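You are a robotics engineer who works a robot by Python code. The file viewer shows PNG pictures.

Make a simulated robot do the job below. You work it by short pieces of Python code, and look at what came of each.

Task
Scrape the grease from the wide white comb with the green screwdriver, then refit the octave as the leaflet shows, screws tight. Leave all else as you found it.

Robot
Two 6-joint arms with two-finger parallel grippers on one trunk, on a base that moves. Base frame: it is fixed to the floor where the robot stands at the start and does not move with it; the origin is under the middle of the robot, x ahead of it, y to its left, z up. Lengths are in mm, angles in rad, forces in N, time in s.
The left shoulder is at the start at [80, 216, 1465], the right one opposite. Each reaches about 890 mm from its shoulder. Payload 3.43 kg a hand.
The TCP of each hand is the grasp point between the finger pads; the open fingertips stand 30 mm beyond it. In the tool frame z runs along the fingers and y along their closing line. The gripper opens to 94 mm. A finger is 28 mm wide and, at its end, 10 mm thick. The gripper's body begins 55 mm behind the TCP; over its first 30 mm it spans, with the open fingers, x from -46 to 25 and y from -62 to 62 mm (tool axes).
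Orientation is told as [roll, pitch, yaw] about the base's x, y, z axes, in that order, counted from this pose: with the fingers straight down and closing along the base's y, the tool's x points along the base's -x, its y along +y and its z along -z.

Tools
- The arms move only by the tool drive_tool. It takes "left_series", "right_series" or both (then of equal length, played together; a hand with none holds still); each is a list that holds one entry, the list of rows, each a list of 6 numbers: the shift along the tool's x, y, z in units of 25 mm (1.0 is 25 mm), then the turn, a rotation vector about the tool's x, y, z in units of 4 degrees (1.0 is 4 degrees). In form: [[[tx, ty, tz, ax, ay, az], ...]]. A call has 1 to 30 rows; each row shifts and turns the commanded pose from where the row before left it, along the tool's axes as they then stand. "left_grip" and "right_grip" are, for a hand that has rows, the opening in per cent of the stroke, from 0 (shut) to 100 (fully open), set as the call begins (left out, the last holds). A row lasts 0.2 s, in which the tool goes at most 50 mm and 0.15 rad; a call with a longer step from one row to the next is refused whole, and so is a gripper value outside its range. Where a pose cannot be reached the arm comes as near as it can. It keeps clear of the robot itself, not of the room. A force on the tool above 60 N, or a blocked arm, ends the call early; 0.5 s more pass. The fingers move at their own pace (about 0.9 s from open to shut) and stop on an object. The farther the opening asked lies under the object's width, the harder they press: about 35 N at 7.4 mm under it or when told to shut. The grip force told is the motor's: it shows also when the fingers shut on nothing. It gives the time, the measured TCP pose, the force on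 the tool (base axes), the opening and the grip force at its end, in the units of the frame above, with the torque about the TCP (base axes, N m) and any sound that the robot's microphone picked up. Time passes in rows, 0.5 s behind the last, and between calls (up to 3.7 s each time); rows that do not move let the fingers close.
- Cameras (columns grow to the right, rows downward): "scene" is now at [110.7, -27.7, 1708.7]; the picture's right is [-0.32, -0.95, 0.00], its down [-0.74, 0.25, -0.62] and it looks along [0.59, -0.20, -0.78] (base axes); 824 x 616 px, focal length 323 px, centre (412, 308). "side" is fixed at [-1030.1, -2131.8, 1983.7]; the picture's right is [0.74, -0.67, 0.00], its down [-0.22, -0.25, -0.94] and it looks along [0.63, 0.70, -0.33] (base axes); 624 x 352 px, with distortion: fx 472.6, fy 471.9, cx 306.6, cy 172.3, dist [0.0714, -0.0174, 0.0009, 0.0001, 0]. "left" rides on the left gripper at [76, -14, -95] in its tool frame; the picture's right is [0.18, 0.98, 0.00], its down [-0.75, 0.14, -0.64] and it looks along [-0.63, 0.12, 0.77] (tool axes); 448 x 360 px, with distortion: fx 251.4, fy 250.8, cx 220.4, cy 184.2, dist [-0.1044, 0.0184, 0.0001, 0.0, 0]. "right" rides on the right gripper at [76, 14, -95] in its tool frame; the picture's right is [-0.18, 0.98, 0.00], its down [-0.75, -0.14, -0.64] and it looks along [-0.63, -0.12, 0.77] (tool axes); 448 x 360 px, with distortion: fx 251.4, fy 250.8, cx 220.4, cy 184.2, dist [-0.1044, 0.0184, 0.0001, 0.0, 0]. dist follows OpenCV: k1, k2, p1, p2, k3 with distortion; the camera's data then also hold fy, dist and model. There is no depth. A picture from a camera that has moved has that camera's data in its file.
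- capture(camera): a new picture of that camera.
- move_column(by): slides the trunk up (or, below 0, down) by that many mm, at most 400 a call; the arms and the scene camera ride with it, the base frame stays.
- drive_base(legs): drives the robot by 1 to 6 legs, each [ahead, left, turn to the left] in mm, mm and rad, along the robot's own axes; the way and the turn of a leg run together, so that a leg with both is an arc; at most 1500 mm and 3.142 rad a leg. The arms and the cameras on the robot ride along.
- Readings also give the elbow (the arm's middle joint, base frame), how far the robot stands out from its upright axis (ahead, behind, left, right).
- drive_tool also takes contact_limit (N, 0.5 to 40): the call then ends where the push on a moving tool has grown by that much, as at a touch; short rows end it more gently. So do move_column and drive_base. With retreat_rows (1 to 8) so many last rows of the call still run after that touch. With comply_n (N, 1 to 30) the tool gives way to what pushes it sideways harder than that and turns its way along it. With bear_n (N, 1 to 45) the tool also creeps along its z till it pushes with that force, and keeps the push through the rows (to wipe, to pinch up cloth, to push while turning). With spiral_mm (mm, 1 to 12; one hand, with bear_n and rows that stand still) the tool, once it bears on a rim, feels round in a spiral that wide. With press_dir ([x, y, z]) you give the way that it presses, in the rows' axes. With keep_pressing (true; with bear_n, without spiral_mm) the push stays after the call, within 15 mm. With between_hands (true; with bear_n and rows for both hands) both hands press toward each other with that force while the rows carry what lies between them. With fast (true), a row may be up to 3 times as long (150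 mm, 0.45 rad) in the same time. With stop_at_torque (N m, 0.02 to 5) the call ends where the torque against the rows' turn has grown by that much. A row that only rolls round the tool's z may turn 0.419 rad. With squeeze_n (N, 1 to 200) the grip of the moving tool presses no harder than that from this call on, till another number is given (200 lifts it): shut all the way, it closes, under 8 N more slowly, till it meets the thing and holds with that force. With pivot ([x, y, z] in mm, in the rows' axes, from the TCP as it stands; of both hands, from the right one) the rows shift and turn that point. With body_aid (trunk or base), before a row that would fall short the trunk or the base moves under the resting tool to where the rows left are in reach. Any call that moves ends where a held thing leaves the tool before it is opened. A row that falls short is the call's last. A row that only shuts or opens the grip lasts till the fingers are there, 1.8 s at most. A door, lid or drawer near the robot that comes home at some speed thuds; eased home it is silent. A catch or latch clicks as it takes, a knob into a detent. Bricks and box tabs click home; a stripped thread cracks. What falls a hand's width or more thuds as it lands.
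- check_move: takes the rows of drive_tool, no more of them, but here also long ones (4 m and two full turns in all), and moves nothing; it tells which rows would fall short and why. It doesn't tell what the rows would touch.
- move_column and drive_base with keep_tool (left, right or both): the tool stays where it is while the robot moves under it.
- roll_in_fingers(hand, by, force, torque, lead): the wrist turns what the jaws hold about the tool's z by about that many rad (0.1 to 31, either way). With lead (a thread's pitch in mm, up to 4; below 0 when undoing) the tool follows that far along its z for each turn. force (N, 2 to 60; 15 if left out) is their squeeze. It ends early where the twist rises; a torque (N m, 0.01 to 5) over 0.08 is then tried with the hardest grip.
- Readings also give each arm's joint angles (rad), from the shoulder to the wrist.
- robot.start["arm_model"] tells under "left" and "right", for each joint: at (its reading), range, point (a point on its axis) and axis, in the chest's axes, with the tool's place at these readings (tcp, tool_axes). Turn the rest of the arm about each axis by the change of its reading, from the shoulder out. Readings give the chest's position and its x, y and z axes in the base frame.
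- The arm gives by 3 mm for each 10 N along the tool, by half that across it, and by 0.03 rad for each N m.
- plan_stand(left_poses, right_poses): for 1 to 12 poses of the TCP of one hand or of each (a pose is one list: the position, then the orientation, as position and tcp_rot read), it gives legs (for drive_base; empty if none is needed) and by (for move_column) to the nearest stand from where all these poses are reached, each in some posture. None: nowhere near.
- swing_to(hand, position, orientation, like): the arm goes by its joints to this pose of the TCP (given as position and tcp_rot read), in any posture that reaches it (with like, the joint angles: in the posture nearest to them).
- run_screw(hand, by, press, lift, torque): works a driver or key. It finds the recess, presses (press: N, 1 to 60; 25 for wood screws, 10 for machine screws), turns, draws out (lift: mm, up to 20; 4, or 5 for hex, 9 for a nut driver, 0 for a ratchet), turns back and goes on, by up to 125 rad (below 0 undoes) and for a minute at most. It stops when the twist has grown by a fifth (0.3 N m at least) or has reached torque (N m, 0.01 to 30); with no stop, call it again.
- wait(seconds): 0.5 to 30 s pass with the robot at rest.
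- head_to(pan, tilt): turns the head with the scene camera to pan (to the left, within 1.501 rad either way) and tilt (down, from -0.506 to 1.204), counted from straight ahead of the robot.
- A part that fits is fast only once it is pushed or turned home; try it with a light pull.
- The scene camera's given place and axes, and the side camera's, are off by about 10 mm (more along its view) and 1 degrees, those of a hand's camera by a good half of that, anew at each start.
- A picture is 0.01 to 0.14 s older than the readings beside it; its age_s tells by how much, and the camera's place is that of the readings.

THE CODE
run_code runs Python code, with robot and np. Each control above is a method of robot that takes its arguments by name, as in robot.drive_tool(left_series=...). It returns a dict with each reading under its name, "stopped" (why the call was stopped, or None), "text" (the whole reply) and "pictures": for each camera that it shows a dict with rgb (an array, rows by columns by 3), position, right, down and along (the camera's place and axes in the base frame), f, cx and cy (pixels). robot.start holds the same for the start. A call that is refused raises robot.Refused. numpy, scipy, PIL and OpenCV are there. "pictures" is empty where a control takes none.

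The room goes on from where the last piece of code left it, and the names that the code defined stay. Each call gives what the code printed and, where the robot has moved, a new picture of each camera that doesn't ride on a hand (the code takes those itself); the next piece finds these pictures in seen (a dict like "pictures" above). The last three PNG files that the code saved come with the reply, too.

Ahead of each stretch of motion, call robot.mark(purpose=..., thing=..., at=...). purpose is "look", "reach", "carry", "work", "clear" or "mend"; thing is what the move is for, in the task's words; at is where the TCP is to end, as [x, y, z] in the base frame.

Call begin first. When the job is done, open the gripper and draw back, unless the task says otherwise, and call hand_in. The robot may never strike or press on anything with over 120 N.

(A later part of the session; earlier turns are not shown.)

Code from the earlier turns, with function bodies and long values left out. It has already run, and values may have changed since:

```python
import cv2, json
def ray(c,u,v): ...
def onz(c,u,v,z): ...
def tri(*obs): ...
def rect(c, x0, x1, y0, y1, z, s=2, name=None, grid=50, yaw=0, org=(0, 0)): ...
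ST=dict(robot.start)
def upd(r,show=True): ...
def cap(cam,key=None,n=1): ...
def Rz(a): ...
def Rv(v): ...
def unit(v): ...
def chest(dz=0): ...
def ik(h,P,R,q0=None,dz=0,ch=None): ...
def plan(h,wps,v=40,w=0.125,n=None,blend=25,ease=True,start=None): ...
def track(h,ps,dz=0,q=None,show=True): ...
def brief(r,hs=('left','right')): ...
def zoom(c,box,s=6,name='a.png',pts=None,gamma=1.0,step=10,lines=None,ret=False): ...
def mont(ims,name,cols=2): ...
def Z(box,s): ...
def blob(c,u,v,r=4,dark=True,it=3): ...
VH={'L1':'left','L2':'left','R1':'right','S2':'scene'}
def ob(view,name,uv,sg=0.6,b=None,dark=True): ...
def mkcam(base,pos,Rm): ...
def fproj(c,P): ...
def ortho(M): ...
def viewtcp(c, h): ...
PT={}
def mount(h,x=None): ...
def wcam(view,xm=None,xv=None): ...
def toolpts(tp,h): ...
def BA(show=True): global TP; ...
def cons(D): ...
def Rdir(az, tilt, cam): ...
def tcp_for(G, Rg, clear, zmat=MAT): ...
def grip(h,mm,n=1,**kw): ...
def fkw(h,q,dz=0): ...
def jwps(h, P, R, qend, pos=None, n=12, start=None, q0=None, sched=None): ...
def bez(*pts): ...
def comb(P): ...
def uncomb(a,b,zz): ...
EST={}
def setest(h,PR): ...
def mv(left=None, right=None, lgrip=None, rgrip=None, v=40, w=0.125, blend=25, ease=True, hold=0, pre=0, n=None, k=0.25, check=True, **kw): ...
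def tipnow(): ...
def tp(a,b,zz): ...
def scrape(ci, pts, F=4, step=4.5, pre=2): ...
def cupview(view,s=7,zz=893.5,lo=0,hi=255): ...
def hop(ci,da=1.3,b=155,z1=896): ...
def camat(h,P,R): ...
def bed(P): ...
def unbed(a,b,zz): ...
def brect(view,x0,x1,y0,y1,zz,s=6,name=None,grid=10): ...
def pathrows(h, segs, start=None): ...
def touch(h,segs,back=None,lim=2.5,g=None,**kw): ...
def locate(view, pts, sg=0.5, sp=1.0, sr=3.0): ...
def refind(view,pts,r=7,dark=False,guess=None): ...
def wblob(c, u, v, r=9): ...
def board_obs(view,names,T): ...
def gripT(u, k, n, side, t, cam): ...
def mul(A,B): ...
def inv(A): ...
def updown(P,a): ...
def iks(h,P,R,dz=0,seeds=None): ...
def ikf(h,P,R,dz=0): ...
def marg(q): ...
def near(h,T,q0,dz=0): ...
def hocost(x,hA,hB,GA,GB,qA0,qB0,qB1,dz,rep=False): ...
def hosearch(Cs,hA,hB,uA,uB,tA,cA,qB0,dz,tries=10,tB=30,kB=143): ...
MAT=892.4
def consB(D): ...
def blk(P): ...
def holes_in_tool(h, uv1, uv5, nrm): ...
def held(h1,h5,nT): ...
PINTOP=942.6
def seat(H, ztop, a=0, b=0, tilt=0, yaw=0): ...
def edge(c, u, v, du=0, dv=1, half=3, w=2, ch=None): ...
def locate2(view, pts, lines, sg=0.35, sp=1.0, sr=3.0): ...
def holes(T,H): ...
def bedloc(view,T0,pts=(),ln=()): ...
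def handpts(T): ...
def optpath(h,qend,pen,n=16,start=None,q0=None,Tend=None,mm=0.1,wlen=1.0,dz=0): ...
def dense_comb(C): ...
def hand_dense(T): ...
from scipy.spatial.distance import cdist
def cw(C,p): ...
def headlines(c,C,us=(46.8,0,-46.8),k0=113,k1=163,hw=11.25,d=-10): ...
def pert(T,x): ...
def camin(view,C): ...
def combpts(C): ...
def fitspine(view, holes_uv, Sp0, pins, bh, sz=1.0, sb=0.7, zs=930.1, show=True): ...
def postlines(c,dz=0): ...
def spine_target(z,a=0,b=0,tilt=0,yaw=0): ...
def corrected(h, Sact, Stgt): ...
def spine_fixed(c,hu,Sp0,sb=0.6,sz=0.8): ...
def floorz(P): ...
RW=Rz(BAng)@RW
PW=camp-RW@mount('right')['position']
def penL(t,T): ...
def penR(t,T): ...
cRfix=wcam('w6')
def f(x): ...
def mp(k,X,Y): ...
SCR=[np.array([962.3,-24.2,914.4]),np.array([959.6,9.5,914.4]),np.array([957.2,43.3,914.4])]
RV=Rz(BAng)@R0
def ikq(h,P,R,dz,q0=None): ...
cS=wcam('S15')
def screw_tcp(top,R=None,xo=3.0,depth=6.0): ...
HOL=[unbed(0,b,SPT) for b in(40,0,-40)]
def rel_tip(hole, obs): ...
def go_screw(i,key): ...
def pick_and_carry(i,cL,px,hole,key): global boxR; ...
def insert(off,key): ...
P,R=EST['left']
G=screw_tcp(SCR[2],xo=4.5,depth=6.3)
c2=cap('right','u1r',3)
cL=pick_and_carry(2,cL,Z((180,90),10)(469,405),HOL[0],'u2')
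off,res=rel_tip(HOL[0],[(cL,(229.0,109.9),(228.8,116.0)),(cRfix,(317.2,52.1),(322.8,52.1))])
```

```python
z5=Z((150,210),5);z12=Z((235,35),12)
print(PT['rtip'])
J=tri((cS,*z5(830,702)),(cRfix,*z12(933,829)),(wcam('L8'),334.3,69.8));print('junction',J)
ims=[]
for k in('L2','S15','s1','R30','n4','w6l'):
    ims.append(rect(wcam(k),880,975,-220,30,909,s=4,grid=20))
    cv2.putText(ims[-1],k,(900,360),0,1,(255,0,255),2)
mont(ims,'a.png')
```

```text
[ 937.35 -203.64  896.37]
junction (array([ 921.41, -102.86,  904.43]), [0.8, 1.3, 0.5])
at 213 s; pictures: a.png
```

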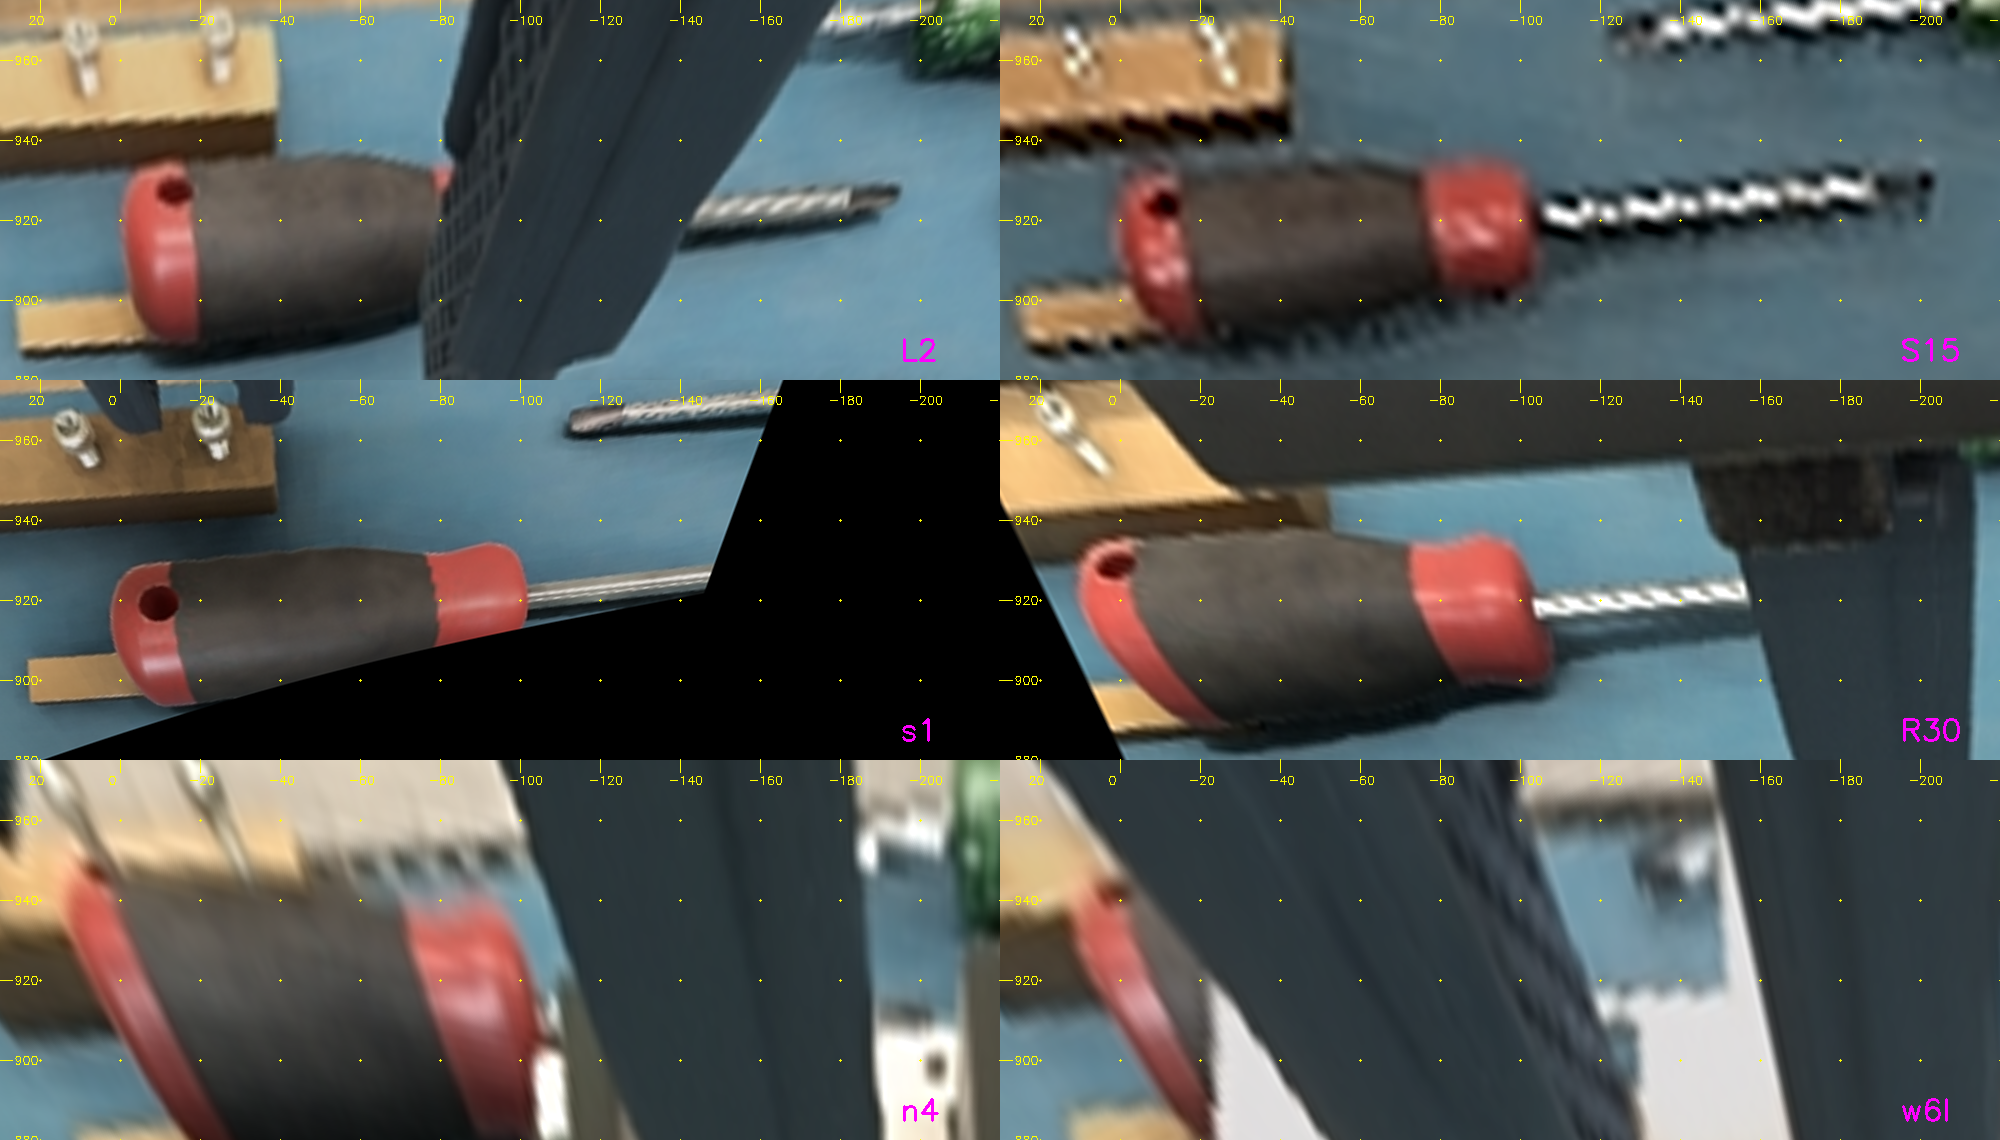

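```python
TIP0=np.array([937.4,-203.6,896.4]);AX0=unit(np.array([907.5,0,911.5])-TIP0);SL=206.0
def frame_sd(tip,ax):
    # screwdriver frame: z from the tip to the handle's end, x upward, y level
    y=unit(np.cross(ax,[0,0,1]));return (np.array(tip,float),np.array([np.cross(y,ax),y,ax]).T)
SD0=frame_sd(TIP0,AX0);print(SD0)
def chs(left=0,back=0,dz=0):
    c,A=chest(dz);return (c+A[:,1]*left-A[:,0]*back,A)
def ikm(h,T,ch,seeds):
    best=None
    for q0 in seeds:
        q,e,m=ik(h,T[0],T[1],np.array(q0,float),0,ch)
        if best is None or (e>1,-m)<(best[1]>1,-best[2]): best=(q,e,m)
    return best
def pick_pose(t,cam,s=113,clear=2.0):
    # fingers from above, leaning by t toward the handle's end; cam=+1: camera on the tip's side
    hz=unit(AX0*[1,1,0]);zt=np.sin(t)*hz+np.array([0,0,-np.cos(t)]);xt=cam*(-np.cos(t)*hz+np.array([0,0,-np.sin(t)]));R=np.array([xt,np.cross(zt,xt),zt]).T
    G=TIP0+AX0*s;tipz=MAT+clear+13.6*abs(np.sin(t));d=(G[2]-tipz)/np.cos(t)
    return (G+zt*d-zt*29.3,R),d
for left in(0,80,115,150):
  for dz in(0,25):
    ch=chs(left,0,dz);o=[]
    for t in(10,20,30):
        T,d=pick_pose(np.radians(t),1);q,e,m=ikm('right',T,ch,[[.5,.7,0,.7,.3,-1.3,-2]]);o.append('t%d e%.0f m%.2f q3 %.2f'%(t,e,m,q[3]))
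    for b in(40,-40):
        q,e,m=ikm('left',(unbed(0,b,1118),RV),ch,[[-.5,.7,0,1,0,-1.8,.5]]);o.append('b%d e%.0f m%.2f q3 %.2f'%(b,e,m,q[3]))
    print(left,dz,o)
```

```text
(array([ 937.4, -203.6,  896.4]), array([[ 0.01,  0.99, -0.14],
       [-0.07,  0.15,  0.99],
       [ 1.  , -0.  ,  0.07]]))
0 0 ['t10 e37 m0.18 q3 0.22', 't20 e32 m0.18 q3 0.22', 't30 e32 m0.18 q3 0.22', 'b40 e15 m0.00 q3 1.43', 'b-40 e0 m0.03 q3 1.28']
0 25 ['t10 e48 m0.18 q3 0.22', 't20 e43 m0.18 q3 0.22', 't30 e44 m0.18 q3 0.22', 'b40 e0 m0.00 q3 1.42', 'b-40 e0 m0.09 q3 1.23']
80 0 ['t10 e16 m0.18 q3 0.22', 't20 e15 m0.18 q3 0.22', 't30 e18 m0.18 q3 0.22', 'b40 e0 m0.02 q3 1.28', 'b-40 e0 m0.16 q3 0.99']
80 25 ['t10 e27 m0.18 q3 0.22', 't20 e26 m0.18 q3 0.22', 't30 e30 m0.18 q3 0.22', 'b40 e0 m0.09 q3 1.24', 'b-40 e0 m0.23 q3 0.94']
115 0 ['t10 e9 m0.18 q3 0.22', 't20 e10 m0.18 q3 0.22', 't30 e15 m0.18 q3 0.22', 'b40 e0 m0.08 q3 1.17', 'b-40 e0 m0.25 q3 0.81']
115 25 ['t10 e21 m0.18 q3 0.22', 't20 e21 m0.18 q3 0.22', 't30 e27 m0.18 q3 0.22', 'b40 e0 m0.14 q3 1.12', 'b-40 e0 m0.32 q3 0.74']
150 0 ['t10 e4 m0.18 q3 0.22', 't20 e6 m0.18 q3 0.22', 't30 e13 m0.18 q3 0.22', 'b40 e0 m0.14 q3 1.04', 'b-40 e0 m0.40 q3 0.52']
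150 25 ['t10 e15 m0.18 q3 0.22', 't20 e18 m0.18 q3 0.22', 't30 e25 m0.18 q3 0.22', 'b40 e0 m0.20 q3 0.99', 'b-40 e0 m0.31 q3 0.34']
at 213 s; pictures: none, as the robot has not moved
```

```python
B0=np.array(ST['robot x, y, heading'],float);print(B0)
def chb(ahead,left,turn,dz=0):
    c,A=chest(dz);o=np.array([B0[0],B0[1],0]);o2=o+Rz(B0[2])@[ahead,left,0]
    return (o2+Rz(turn)@(c-o),Rz(turn)@A)
Tp,d=pick_pose(np.radians(12),1);print(Tp,d)
for left in(0,50,100):
  for turn in(0.1,0.17,0.24,0.31):
    ch=chb(0,left,turn);o=[]
    q,e,m=ikm('right',Tp,ch,[[.3,.7,0,.7,.3,-1.3,-2]]);o.append('R e%.0f q3 %.2f'%(e,q[3]))
    for b,z in((40,1120),(-40,1100)):
        q,e,m=ikm('left',(unbed(0,b,z),RV),ch,[[-.6,.7,0,1,0,-1.8,.5]]);o.append('b%d e%.0f wr %.2f q3 %.2f q0 %.2f'%(b,e,2.007+q[5],q[3],q[0]))
    print(left,turn,o)
c=cap('scene','S16',2);VH['S16']='scene';cS=wcam('S16')
print([onz(cS,405,517,z) for z in(150,250,350)],[onz(cS,478,560,z) for z in(150,250,350)],onz(cS,330,476,890),ST['stands out'])
```

```text
[ 262.2  -212.1     0.06]
(array([921.68, -96.56, 925.89]), array([[ 0.14, -0.99, -0.03],
       [-0.97, -0.15,  0.21],
       [-0.21,  0.  , -0.98]])) 7.608136338726912
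0 0.1 ['R e18 q3 0.22', 'b40 e3 wr -0.00 q3 1.34 q0 -0.49', 'b-40 e0 wr 0.14 q3 1.11 q0 -0.62']
0 0.17 ['R e6 q3 0.22', 'b40 e0 wr 0.03 q3 1.26 q0 -0.56', 'b-40 e0 wr 0.19 q3 1.00 q0 -0.68']
0 0.24 ['R e0 q3 0.50', 'b40 e0 wr 0.07 q3 1.17 q0 -0.62', 'b-40 e0 wr 0.25 q3 0.87 q0 -0.74']
0 0.31 ['R e0 q3 0.71', 'b40 e0 wr 0.12 q3 1.06 q0 -0.69', 'b-40 e0 wr 0.32 q3 0.72 q0 -0.80']
50 0.1 ['R e5 q3 0.22', 'b40 e0 wr 0.04 q3 1.23 q0 -0.57', 'b-40 e0 wr 0.23 q3 0.91 q0 -0.69']
50 0.17 ['R e0 q3 0.53', 'b40 e0 wr 0.09 q3 1.14 q0 -0.64', 'b-40 e0 wr 0.30 q3 0.77 q0 -0.75']
50 0.24 ['R e0 q3 0.72', 'b40 e0 wr 0.14 q3 1.03 q0 -0.70', 'b-40 e0 wr 0.39 q3 0.59 q0 -0.81']
50 0.31 ['R e0 q3 0.85', 'b40 e0 wr 0.20 q3 0.91 q0 -0.76', 'b-40 e2 wr 0.59 q3 0.22 q0 -0.87']
100 0.1 ['R e0 q3 0.49', 'b40 e0 wr 0.12 q3 1.08 q0 -0.65', 'b-40 e0 wr 0.38 q3 0.61 q0 -0.75']
100 0.17 ['R e0 q3 0.70', 'b40 e0 wr 0.17 q3 0.97 q0 -0.71', 'b-40 e1 wr 0.58 q3 0.22 q0 -0.81']
100 0.24 ['R e0 q3 0.84', 'b40 e0 wr 0.23 q3 0.84 q0 -0.77', 'b-40 e13 wr 0.60 q3 0.22 q0 -0.87']
100 0.31 ['R e0 q3 0.95', 'b40 e0 wr 0.31 q3 0.68 q0 -0.83', 'b-40 e25 wr 0.62 q3 0.22 q0 -0.93']
[array([ 531.66, -271.13,  150.  ]), array([ 522.2 , -269.15,  250.  ]), array([ 512.73, -267.16,  350.  ])] [array([ 326.25, -508.92,  150.  ]), array([ 329.89, -491.76,  250.  ]), array([ 333.54, -474.6 ,  350.  ])] [ 582.61 -107.95  890.  ] [620.0, 347.0, 334.0, 392.0]
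at 213 s; pictures: none, as the robot has not moved
```

```python
CHN=chb(0,40,0.24)
GR=mul(inv(SD0),Tp)   # right tool in the screwdriver frame
def left_grip_T(SD,roll,s=168):
    z=-SD[1][:,2];x0=unit(np.array([-1.,0,0])-z*(z@[-1,0,0]));x=Rv(z*roll)@x0
    return (SD[0]+SD[1][:,2]*s,np.array([x,np.cross(z,x),z]).T)
qR0=ikm('right',Tp,CHN,[[.3,.7,0,.7,.3,-1.3,-2]])[0];qL1=ikm('left',(unbed(0,40,1118),RV),CHN,[[-.6,.7,0,1,0,-1.8,.5]])[0];qRo=ikm('right',(PW,RW),CHN,[[.1,.4,0,1.2,.7,-1.8,0]]);print(qR0,qL1,qRo)
res=[]
for el in(15,25,35,45):
  for az in(8,20,35):
    for gp in([900,-105,1010],[880,-100,1040],[870,-60,1030],[900,-130,1040]):
        ax=np.array([-np.sin(np.radians(az))*np.cos(np.radians(el)),np.cos(np.radians(az))*np.cos(np.radians(el)),np.sin(np.radians(el))]);SD=frame_sd(np.array(gp)-ax*113,ax)
        qr,er,mr=ikm('right',mul(SD,GR),CHN,[qR0]);TL=left_grip_T(SD,0);ql,e_l,ml=ikm('left',TL,CHN,[[-.2,.5,0,1,1,-1.5,0]]);qp,ep,mp_=ikm('left',(TL[0]-TL[1][:,2]*85,TL[1]),CHN,[ql])
        res.append((np.abs(qr-qR0).sum()+np.abs(ql-qL1).sum(),el,az,gp,max(er,e_l,ep),min(mr,ml,mp_),np.round(qr,2),np.round(ql,2),SD[0][2]))
for x in sorted([x for x in res if x[4]<1 and x[5]>0.15],key=lambda x:x[0])[:14]: print(np.round(x[0],2),x[1:4],'m %.2f'%x[5],x[6],x[7],'tip z %.0f'%x[8])
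```

```text
[-0.08  0.69  0.    0.69  0.21 -1.33 -1.37] [-0.69  0.82  0.    1.06  0.   -1.88  0.45] (array([ 0.64,  0.36,  0.  ,  1.29,  0.76, -1.9 , -0.24]), 3.839227766362296e-13, 0.1045430900022275)
4.15 (45, 20, [900, -105, 1010]) m 0.33 [ 0.17  0.64  0.    0.83  0.9  -1.68 -1.78] [-0.29  0.62  0.    1.03  0.75 -1.39  0.04] tip z 930
4.2 (45, 8, [870, -60, 1030]) m 0.19 [ 0.08  0.42  0.    1.27  0.92 -1.57 -1.42] [-0.19  0.65  0.    1.02  0.79 -1.62 -0.  ] tip z 950
4.27 (45, 20, [900, -130, 1040]) m 0.22 [ 0.21  0.61  0.    0.98  0.91 -1.79 -1.71] [-0.33  0.62  0.    1.12  0.73 -1.43  0.14] tip z 960
4.31 (45, 8, [880, -100, 1040]) m 0.22 [ 0.16  0.43  0.    1.29  0.93 -1.65 -1.45] [-0.27  0.68  0.    1.01  0.78 -1.58  0.05] tip z 960
4.44 (45, 8, [900, -130, 1040]) m 0.30 [ 0.22  0.48  0.    1.21  0.93 -1.69 -1.51] [-0.32  0.76  0.    0.86  0.78 -1.5   0.04] tip z 960
4.44 (45, 20, [870, -60, 1030]) m 0.25 [ 0.08  0.54  0.    1.07  0.92 -1.69 -1.61] [-0.2   0.52  0.    1.25  0.76 -1.54  0.07] tip z 950
4.48 (45, 20, [880, -100, 1040]) m 0.24 [ 0.15  0.55  0.    1.09  0.92 -1.77 -1.64] [-0.28  0.55  0.    1.24  0.74 -1.5   0.13] tip z 960
4.53 (45, 8, [900, -105, 1010]) m 0.33 [ 0.17  0.49  0.    1.09  0.92 -1.59 -1.57] [-0.28  0.78  0.    0.72  0.79 -1.45 -0.07] tip z 930
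4.56 (35, 8, [870, -60, 1030]) m 0.24 [ 0.02  0.43  0.    1.34  0.74 -1.63 -1.33] [-0.14  0.66  0.    0.9   0.96 -1.58 -0.1 ] tip z 965
4.56 (35, 20, [900, -130, 1040]) m 0.20 [ 0.16  0.58  0.    1.12  0.75 -1.81 -1.63] [-0.29  0.58  0.    1.08  0.92 -1.35  0.06] tip z 975
4.57 (45, 35, [870, -60, 1030]) m 0.22 [ 0.06  0.74  0.    0.71  0.87 -1.78 -1.89] [-0.24  0.39  0.    1.46  0.66 -1.41  0.13] tip z 950
4.57 (35, 20, [900, -105, 1010]) m 0.30 [ 0.12  0.6   0.    0.99  0.74 -1.7  -1.67] [-0.24  0.59  0.    0.96  0.94 -1.33 -0.06] tip z 945
4.61 (35, 8, [880, -100, 1040]) m 0.29 [ 0.11  0.43  0.    1.37  0.75 -1.7  -1.37] [-0.22  0.68  0.    0.9   0.96 -1.53 -0.04] tip z 975
4.61 (45, 35, [900, -130, 1040]) m 0.17 [ 0.18  0.84  0.    0.57  0.82 -1.84 -2.01] [-0.38  0.48  0.    1.35  0.6  -1.32  0.23] tip z 960
at 213 s; pictures: none, as the robot has not moved
```

```python
P,R=EST['left']
robot.mark(purpose='clear',thing='third screw',at=[float(x) for x in P+[0,0,22]])
r=mv(left=[(P+[0,0,22],R)],lgrip=17,pre=2,n=2,ease=False,k=0.2)
c=cap('left','u4',3);VH['u4']='left';c2=cap('right','u4r',4);VH['u4r']='right'
mont([zoom(c,(90,60,290,160),6,ret=True),zoom(c2,(235,35,345,110),8,ret=True,gamma=1.3)],'a.png',cols=1)
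el,az=np.radians(40),np.radians(15)
AXH=np.array([-np.sin(az)*np.cos(el),np.cos(az)*np.cos(el),np.sin(el)]);SDH=frame_sd(np.array([895,-105,1022.])-AXH*113,AXH)
TLH=left_grip_T(SDH,0);TLW=(TLH[0]-TLH[1][:,2]*110,TLH[1]);TRH=mul(SDH,GR)
Bo=(np.array([B0[0],B0[1],0]),Rz(B0[2]));Bn=(Bo[0]+Bo[1]@[0,40,0],Rz(B0[2]+0.24));toold=mul(Bo,inv(Bn))
TRa=mul(toold,(Tp[0]+[-8,-22,72],Tp[1]));TLa=mul(toold,TLW);print(TRa[0],TLa[0])
ql,e,m=ik('left',*TLa,np.array([-.2,.6,0,1,.8,-1.5,0]));print(ql,e,m);qr,e,m=ik('right',*TRa,np.array([0,.6,0,1,.2,-1.5,-1.4]));print(qr,e,m)
wl,_=optpath('left',ql,lambda t,T:np.maximum(0,min(962+150*t,1000)-hand_dense(T)[:,2].min()),Tend=TLa,n=12)
wr,_=optpath('right',qr,lambda t,T:np.maximum(0,954-hand_dense(T)[:,2].min()),Tend=TRa,n=12)
N=max(len(plan('left',wl,start=EST['left'],w=0.135)[0]),len(plan('right',wr,start=EST['right'],w=0.135)[0]))
rl,pl_=plan('left',wl,n=N,start=EST['left']);rr,pr_=plan('right',wr,n=N,start=EST['right']);track('left',pl_);track('right',pr_)
for a,b in zip(pl_,pr_): print(np.round(a[0]),np.round(b[0]),'%.0f'%cdist(hand_dense(a),hand_dense(b)).min(),'zmin %.0f %.0f'%(hand_dense(a)[:,2].min(),hand_dense(b)[:,2].min()))
```

```text
left P [838.9, -165.2, 992.5] rot [0.0, -0.211, 0.068] F [-0.2, -1.3, 0.5] M [0.01, -0.01, 0.01] gap 16.9 grip 0.3 q [-0.431, 0.407, 0.0, 1.374, -0.089, -1.588, 0.426]
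t 214.5 chest [269.9, -211.6, 1482.0] stopped None ["left joints allow a turn about the tool's z of: [3.316, -2.443]"]
 miss left [ 0.11  0.37 -0.79] [ 0.01 -0.09 -0.05]
[ 910.24 -315.48  997.89] [ 892.56 -171.5  1128.06]
[-0.11  0.61  0.    1.24  0.88 -1.7   0.09] 4.973219324984149e-13 0.3039646902141253
[-0.05  0.57  0.    1.12  0.21 -1.64 -1.34] 1.4349447407984402e-13 0.36242619753985195
left rows 13 ik err 0.0 margin 0.30 dq 0.08 q [-0.11  0.61  0.    1.24  0.88 -1.7   0.09]
right rows 13 ik err 0.0 margin 0.23 dq 0.11 q [-0.05  0.57  0.    1.12  0.21 -1.64 -1.34]
[ 842. -166. 1001.] [ 855. -361.  997.] 112 zmin 971 955
[ 847. -166. 1016.] [ 860. -357.  997.] 116 zmin 984 955
[ 851. -167. 1031.] [ 865. -352.  997.] 111 zmin 996 956
[ 856. -168. 1044.] [ 870. -348.  997.] 110 zmin 1007 956
[ 861. -168. 1055.] [ 875. -344.  997.] 112 zmin 1018 957
[ 865. -169. 1066.] [ 880. -340.  997.] 97 zmin 1027 958
[ 870. -169. 1076.] [ 885. -336.  998.] 85 zmin 1036 960
[ 874. -169. 1087.] [ 889. -332.  998.] 76 zmin 1046 961
[ 878. -170. 1097.] [ 894. -328.  998.] 74 zmin 1055 963
[ 883. -170. 1106.] [ 899. -324.  998.] 77 zmin 1065 965
[ 887. -171. 1116.] [ 904. -320.  998.] 79 zmin 1074 966
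[ 891. -171. 1124.] [ 908. -317.  998.] 85 zmin 1082 968
[ 893. -172. 1128.] [ 910. -315.  998.] 88 zmin 1086 969
at 214 s; pictures: scene, side, a.png
```

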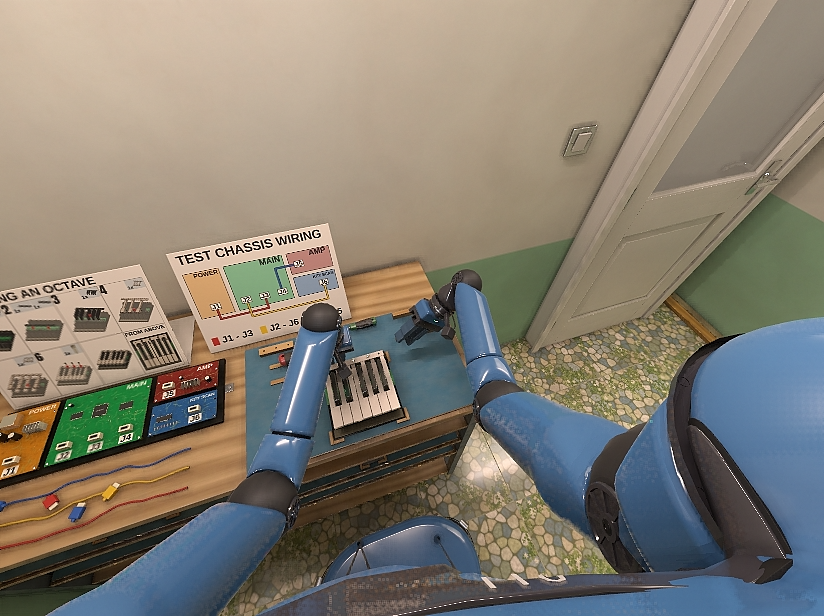

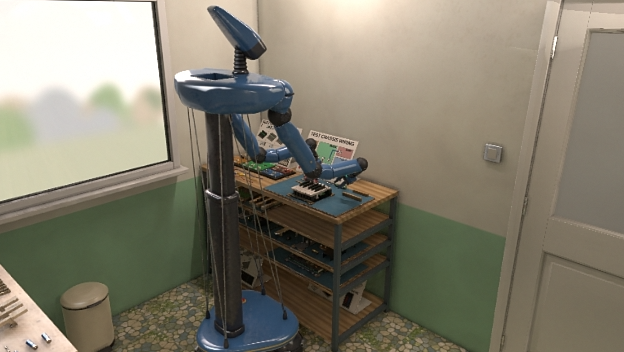

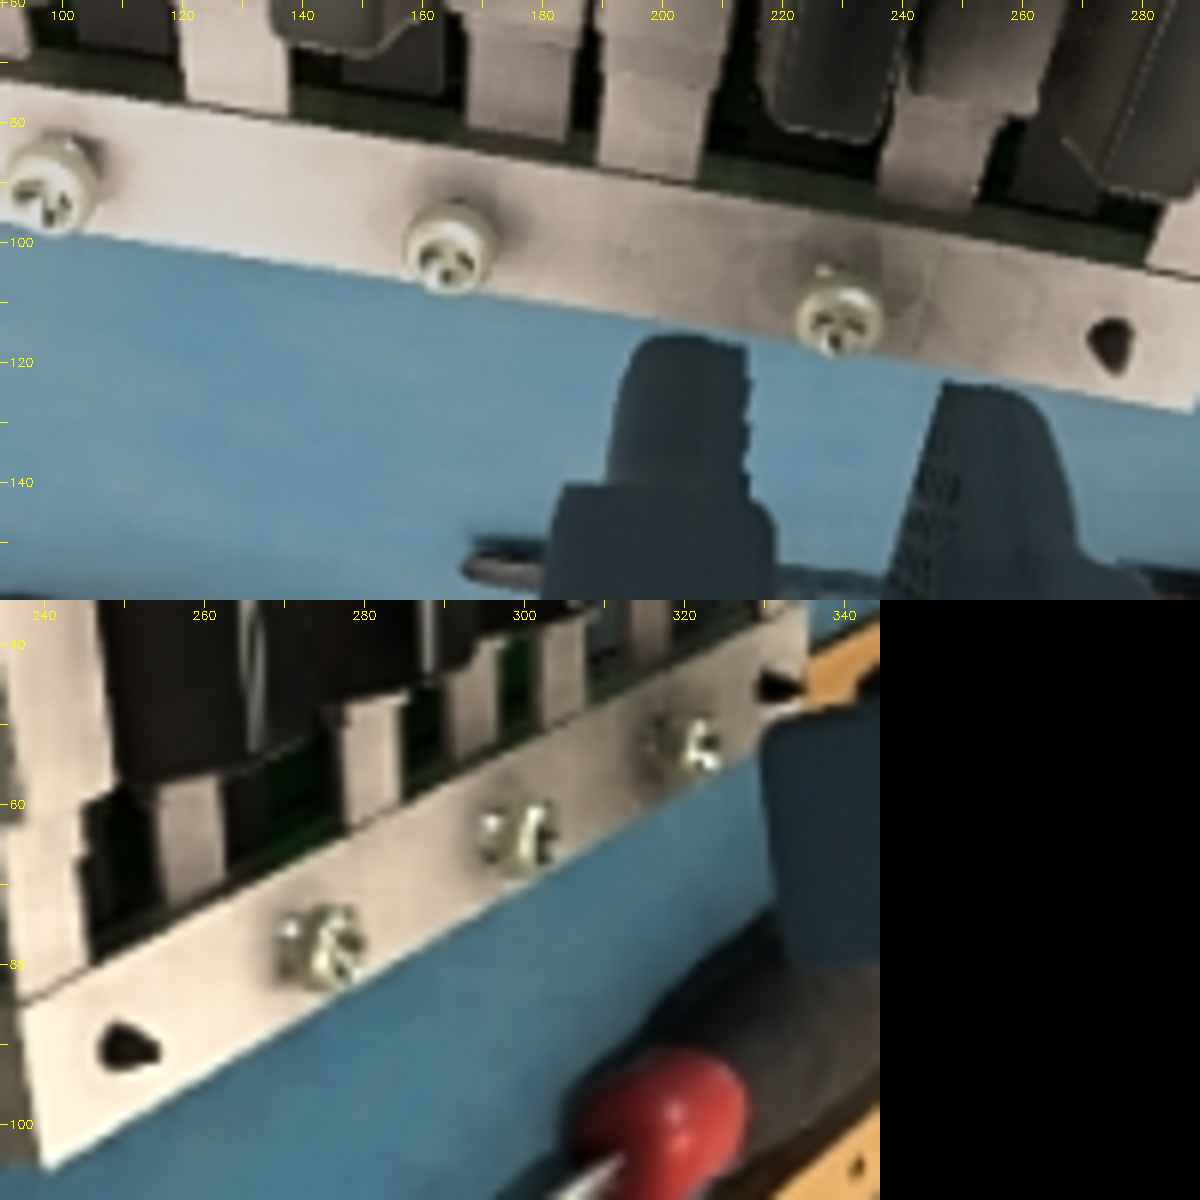

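```python
z6=Z((90,60),6);z8=Z((235,35),8);cL=wcam('u4')
HEAD0=[tri((cL,*z6(*a)),(cRfix,*z8(b[0],b[1]-600))) for a,b in(((837,328),(712,747)),((448,263),(545,837)),((48,198),(350,952)))]
print([(np.round(bed(h[0]),1),h[1]) for h in HEAD0])
robot.mark(purpose='reach',thing='red screwdriver',at=[float(x) for x in Tp[0]])
r=mv(left=wl,right=wr,lgrip=50,rgrip=44,n=13)
r=robot.drive_base(legs=[[0,40,0.24]]);upd(r,False);brief(r);print(ST['robot x, y, heading'],ST['stands out'])
c2=cap('right','d1',4);VH['d1']='right';c=cap('left','d1l',4);VH['d1l']='left'
for h,k in(('right','d1'),('left','d1l')): setest(h,wcam(k)['T'])
cR=wcam('d1');cL=wcam('d1l')
mont([zoom(c2,(0,0,448,260),2,ret=True,step=20,lines=[fproj(cR,[TIP0,TIP0+AX0*206])],pts=fproj(cR,[TIP0+AX0*s for s in(0,102,206)])),zoom(c,(0,0,448,260),2,ret=True,step=20,pts=fproj(cL,[unbed(0,b,PINTOP) for b in(70,-70)]+[h[0] for h in HEAD0]+[TIP0]))],'a.png')
```

```text
[(array([ -0. ,  40.6, 944.9]), [0.1, 0.1]), (array([  0.1,   0.9, 944.4]), [0.2, 0.2]), (array([  0.2, -38.9, 944.4]), [0.2, 0.2])]
left P [893.6, -170.6, 1128.7] rot [-0.866, -0.127, -0.088] F [-0.1, 0.2, -0.5] M [0.0, 0.0, -0.02] gap 50.2 grip 0.1 q [-0.106, 0.625, 0.0, 1.222, 0.88, -1.702, 0.086]
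right P [911.5, -316.9, 999.5] rot [-0.004, -0.212, 1.479] F [0.5, -0.3, -0.2] M [-0.02, 0.02, -0.05] gap 44.3 grip 0.1 q [-0.049, 0.574, 0.0, 1.119, 0.208, -1.642, -1.346]
t 217.4 chest [270.1, -211.5, 1482.0] stopped None ["left joints allow a turn about the tool's z of: [2.967, -2.793]", "right joints allow a turn about the tool's z of: [4.363, -1.571]"]
 miss left [1.04 0.9  0.64] [-0.01  0.2   0.02]
 miss right [ 1.26 -1.42  1.61] [ 0.13 -0.24  0.09]
left P [860.0, 15.4, 1128.2] rot [-0.865, -0.129, 0.151] F [0.2, -0.5, 0.4] M [0.03, 0.02, -0.01] gap 50.2 grip 0.0 q [-0.106, 0.623, 0.0, 1.223, 0.88, -1.702, 0.087]
right P [909.6, -120.8, 998.6] rot [-0.001, -0.21, 1.714] F [-0.1, 0.0, -0.2] M [-0.01, -0.01, -0.02] gap 44.3 grip 0.1 q [-0.049, 0.578, 0.0, 1.112, 0.204, -1.644, -1.344]
t 219.2 chest [260.7, -170.3, 1482.5] stopped None []
[258.9, -175.6, 0.302] [684.0, 347.0, 355.0, 359.0]
at 219 s; pictures: scene, side, a.png
```

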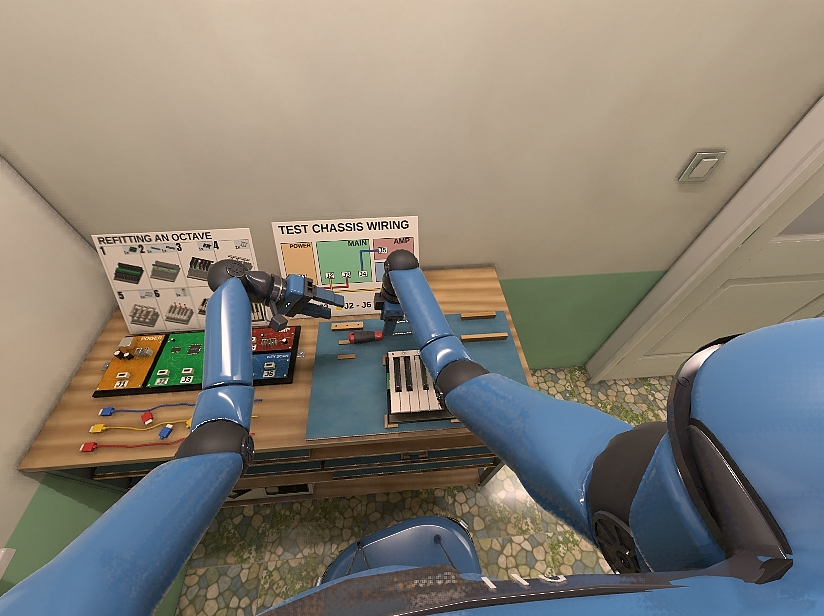

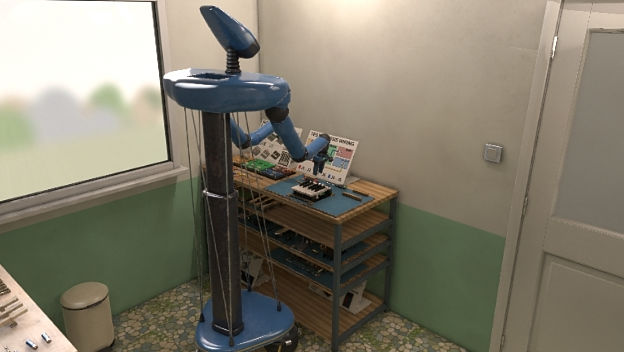

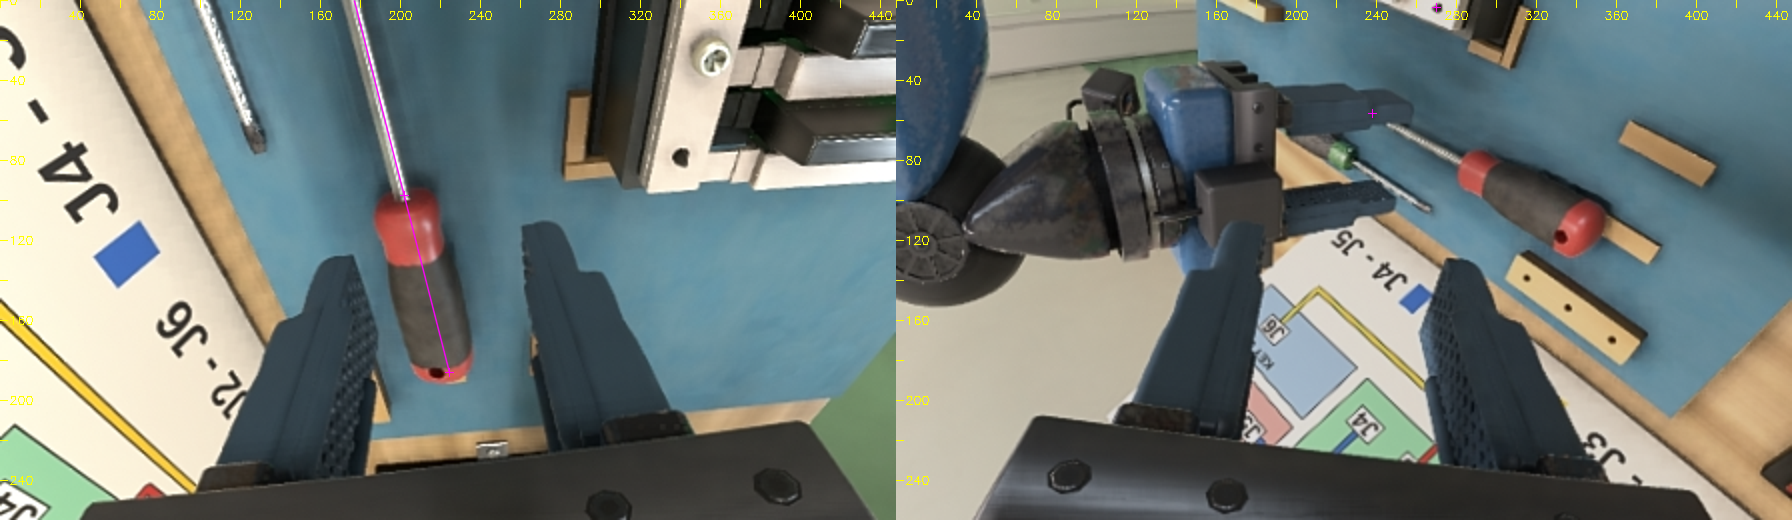

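```python
mont([zoom(c2,(150,0,270,200),5,ret=True,pts=fproj(cR,[TIP0+AX0*s for s in(60,102,206)])),zoom(c,(230,0,390,200),5,ret=True,pts=fproj(cL,[TIP0+AX0*s for s in(0,60,102,206)]+[unbed(0,70,PINTOP)]))],'a.png')
zoom(c2,(330,10,380,100),10,'b.png',pts=fproj(cR,[unbed(0,70,PINTOP),HEAD0[0][0]]))
```

```text
at 219 s; pictures: a.png, b.png
```

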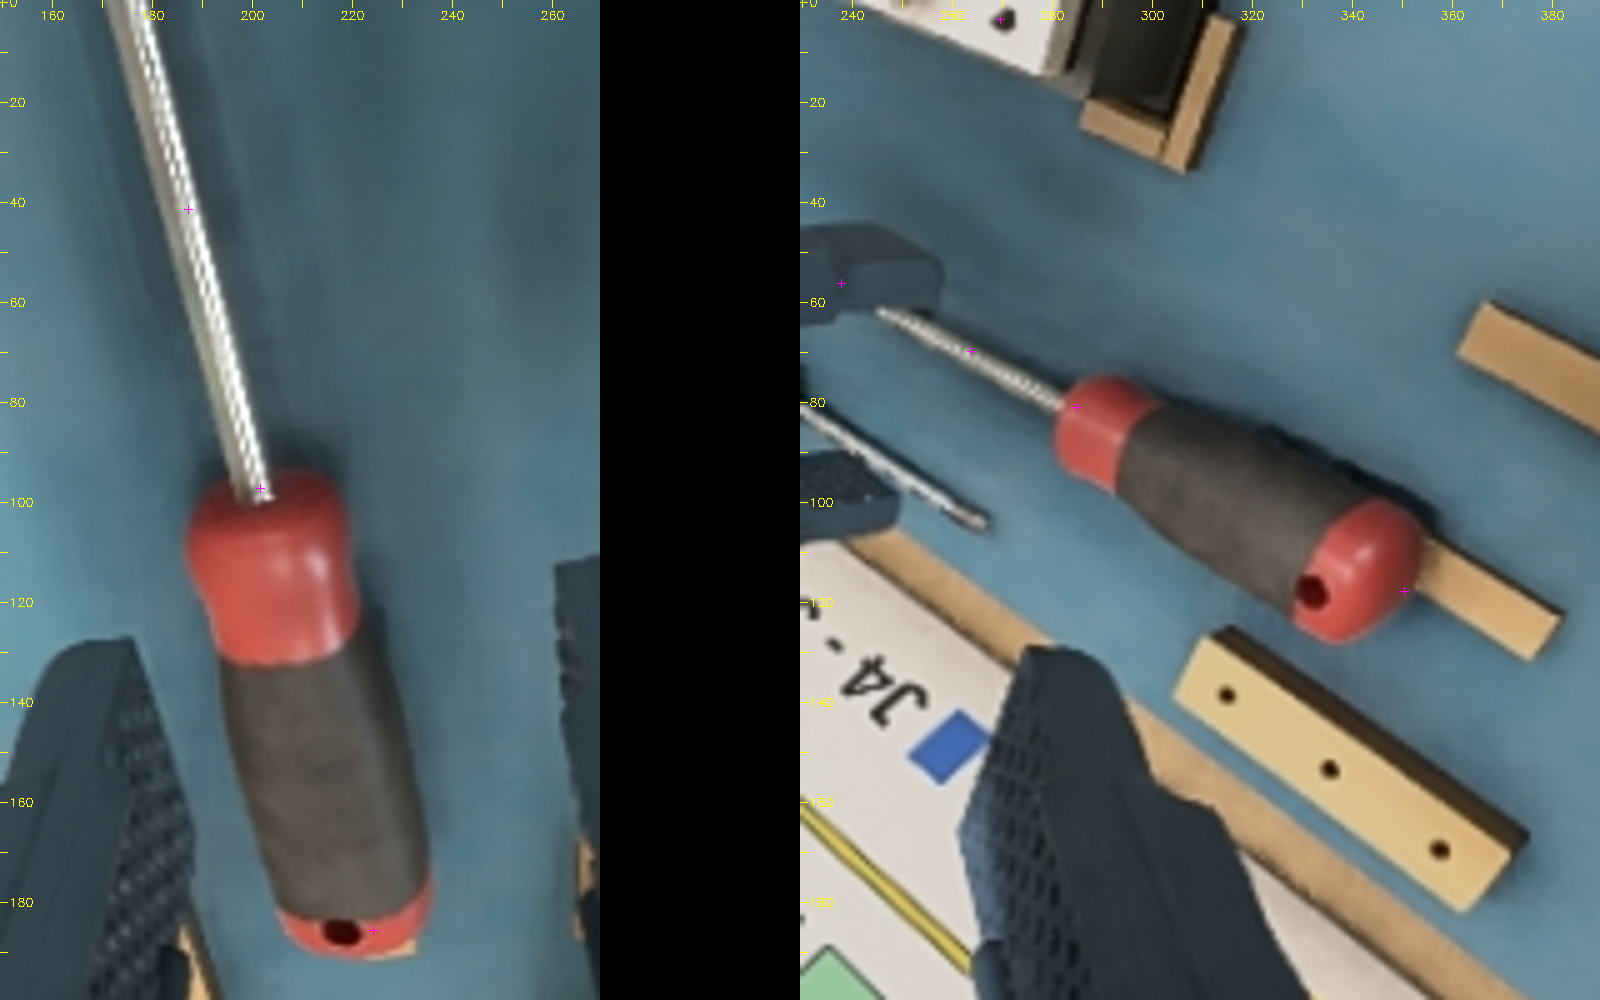

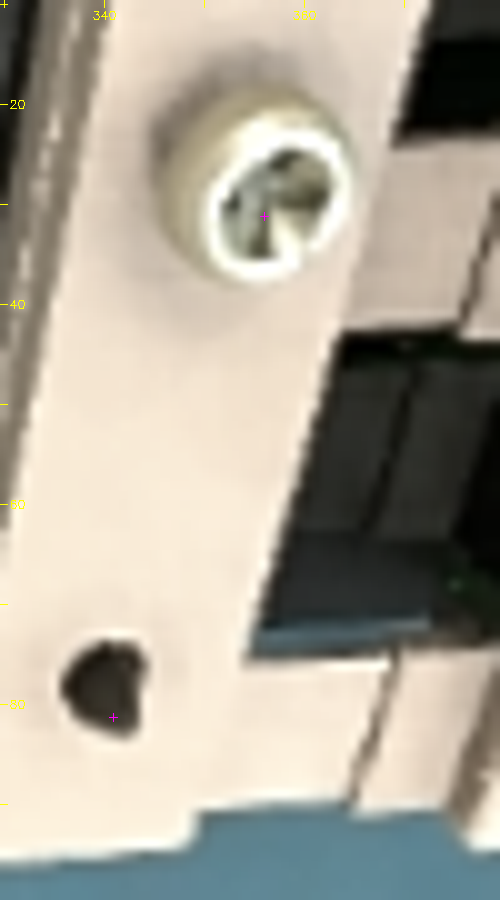

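```python
zr=Z((150,0),5);zl=Z((230,0),5)
def plane_of(c,pts):
    W=np.array([ray(c,*p)[1] for p in pts]);n=np.linalg.svd(W)[2][-1];return n,n@c['position'],np.round(W@n*250,2)
n1,d1,r1=plane_of(cR,[zr(*p) for p in((127,0),(250,490),(269,550),(322,760),(355,905))])
n2,d2,r2=plane_of(cL,[zl(p[0]-800,p[1]) for p in((900,321),(1050,401),(1103,430),(1231,497),(1365,572))]);print(r1,r2)
def axis_at(y): return np.linalg.solve(np.array([n1,n2,[0,1,0]]),[d1,d2,y])
print([np.round(axis_at(y),1) for y in(-203.6,-102,-40,0)],[np.round(TIP0+AX0*s,1) for s in(0,103,166,206)])
def on_axis(c,px,A,ax):
    o,w=ray(c,*px);M=np.array([ax,-w]).T;t=np.linalg.lstsq(M,o-A,rcond=None)[0];return t[0],np.linalg.norm(A+ax*t[0]-o-w*t[1])
A_=axis_at(-203.6);ax_=unit(axis_at(0)-A_)
print('junction',on_axis(cR,zr(252,497),A_,ax_))
for nm,c_,p in(('collar',cR,zr(187,550)),('collar',cR,zr(351,535)),('neck',cR,zr(213,640)),('neck',cR,zr(360,620)),('max',cR,zr(232,775)),('max',cR,zr(412,745)),('rear',cR,zr(277,905)),('rear',cR,zr(433,890)),('max',cL,zl(462,432)),('max',cL,zl(400,563)),('rear',cL,zl(600,505)),('rear',cL,zl(530,640))):
    print(nm,np.round(on_axis(c_,p,A_,ax_),1))
print('rear end from s1',on_axis(wcam('s1'),(304.5,42),A_,ax_))
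```

```text
[ 0.07  0.32 -0.38 -0.35  0.36] [ 0.19 -0.12 -0.24  0.12  0.06]
[array([ 937. , -203.6,  902.9]), array([ 923.6, -102. ,  905.2]), array([915.4, -40. , 906.6]), array([910.2,   0. , 907.5])] [array([ 937.4, -203.6,  896.4]), array([ 922.5, -102. ,  903.9]), array([913.3, -39.8, 908.5]), array([907.5,  -0.3, 911.5])]
junction (np.float64(102.17769993680828), np.float64(0.22901905547184334))
collar [107.9  12.2]
collar [112.4  13.6]
neck [125.8  12.5]
neck [129.2  12.4]
max [155.5  16.5]
max [159.1  17.4]
rear [193.5  16.1]
rear [200.9  16.5]
max [153.1  16.9]
max [157.1  17.2]
rear [192.4  16.6]
rear [196.3  17.1]
rear end from s1 (np.float64(207.22514885019467), np.float64(2.9861491060939276))
at 219 s; pictures: none, as the robot has not moved
```

```python
pl1=lambda y,z:(d1-n1[1]*y-n1[2]*z)/n1[0]
TIP0=np.array([pl1(-203.6,896.4),-203.6,896.4]);AX0=unit(np.array([pl1(-40,909.2),-40,909.2])-TIP0);SD0=frame_sd(TIP0,AX0);print(TIP0,AX0)
Tp,d=pick_pose(np.radians(12),1,s=112,clear=2.2);print(Tp[0],d)
robot.mark(purpose='reach',thing='red screwdriver',at=[float(x) for x in Tp[0]])
r=mv(right=[(Tp[0]+[0,-3,36],Tp[1]),Tp],v=20,blend=20,hold=3)
c2=cap('right','d2',3);VH['d2']='right';cR=wcam('d2')
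print('tool in SD',mul(inv(SD0),cR['T'])[0],mul(inv(SD0),Tp)[0])
zoom(c2,(100,0,350,230),4,'a.png',lines=[fproj(cR,[TIP0+AX0*50,TIP0+AX0*206])])
```

```text
[ 938.03 -203.6   896.4 ] [-0.14  0.99  0.08]
[923.11 -97.45 926.09] 7.794294716424666
right P [924.5, -98.8, 927.3] rot [-0.001, -0.211, 1.714] F [0.6, -0.4, -0.6] M [0.0, 0.02, 0.01] gap 44.3 grip 0.1 q [-0.08, 0.731, 0.0, 0.609, 0.211, -1.293, -1.384]
t 221.1 chest [261.0, -172.0, 1483.3] stopped None ['left_mean force: [0.23, -0.39, 0.1]', 'right_mean force: [0.49, 0.36, -0.5]', "right joints allow a turn about the tool's z of: [4.363, -1.571]"]
 miss right [ 1.39 -1.35  1.21] [ 0.1  -0.04  0.19]
tool in SD [ 22.42   1.24 107.54] [ 21.32   0.   109.17]
at 221 s; pictures: scene, side, a.png
```

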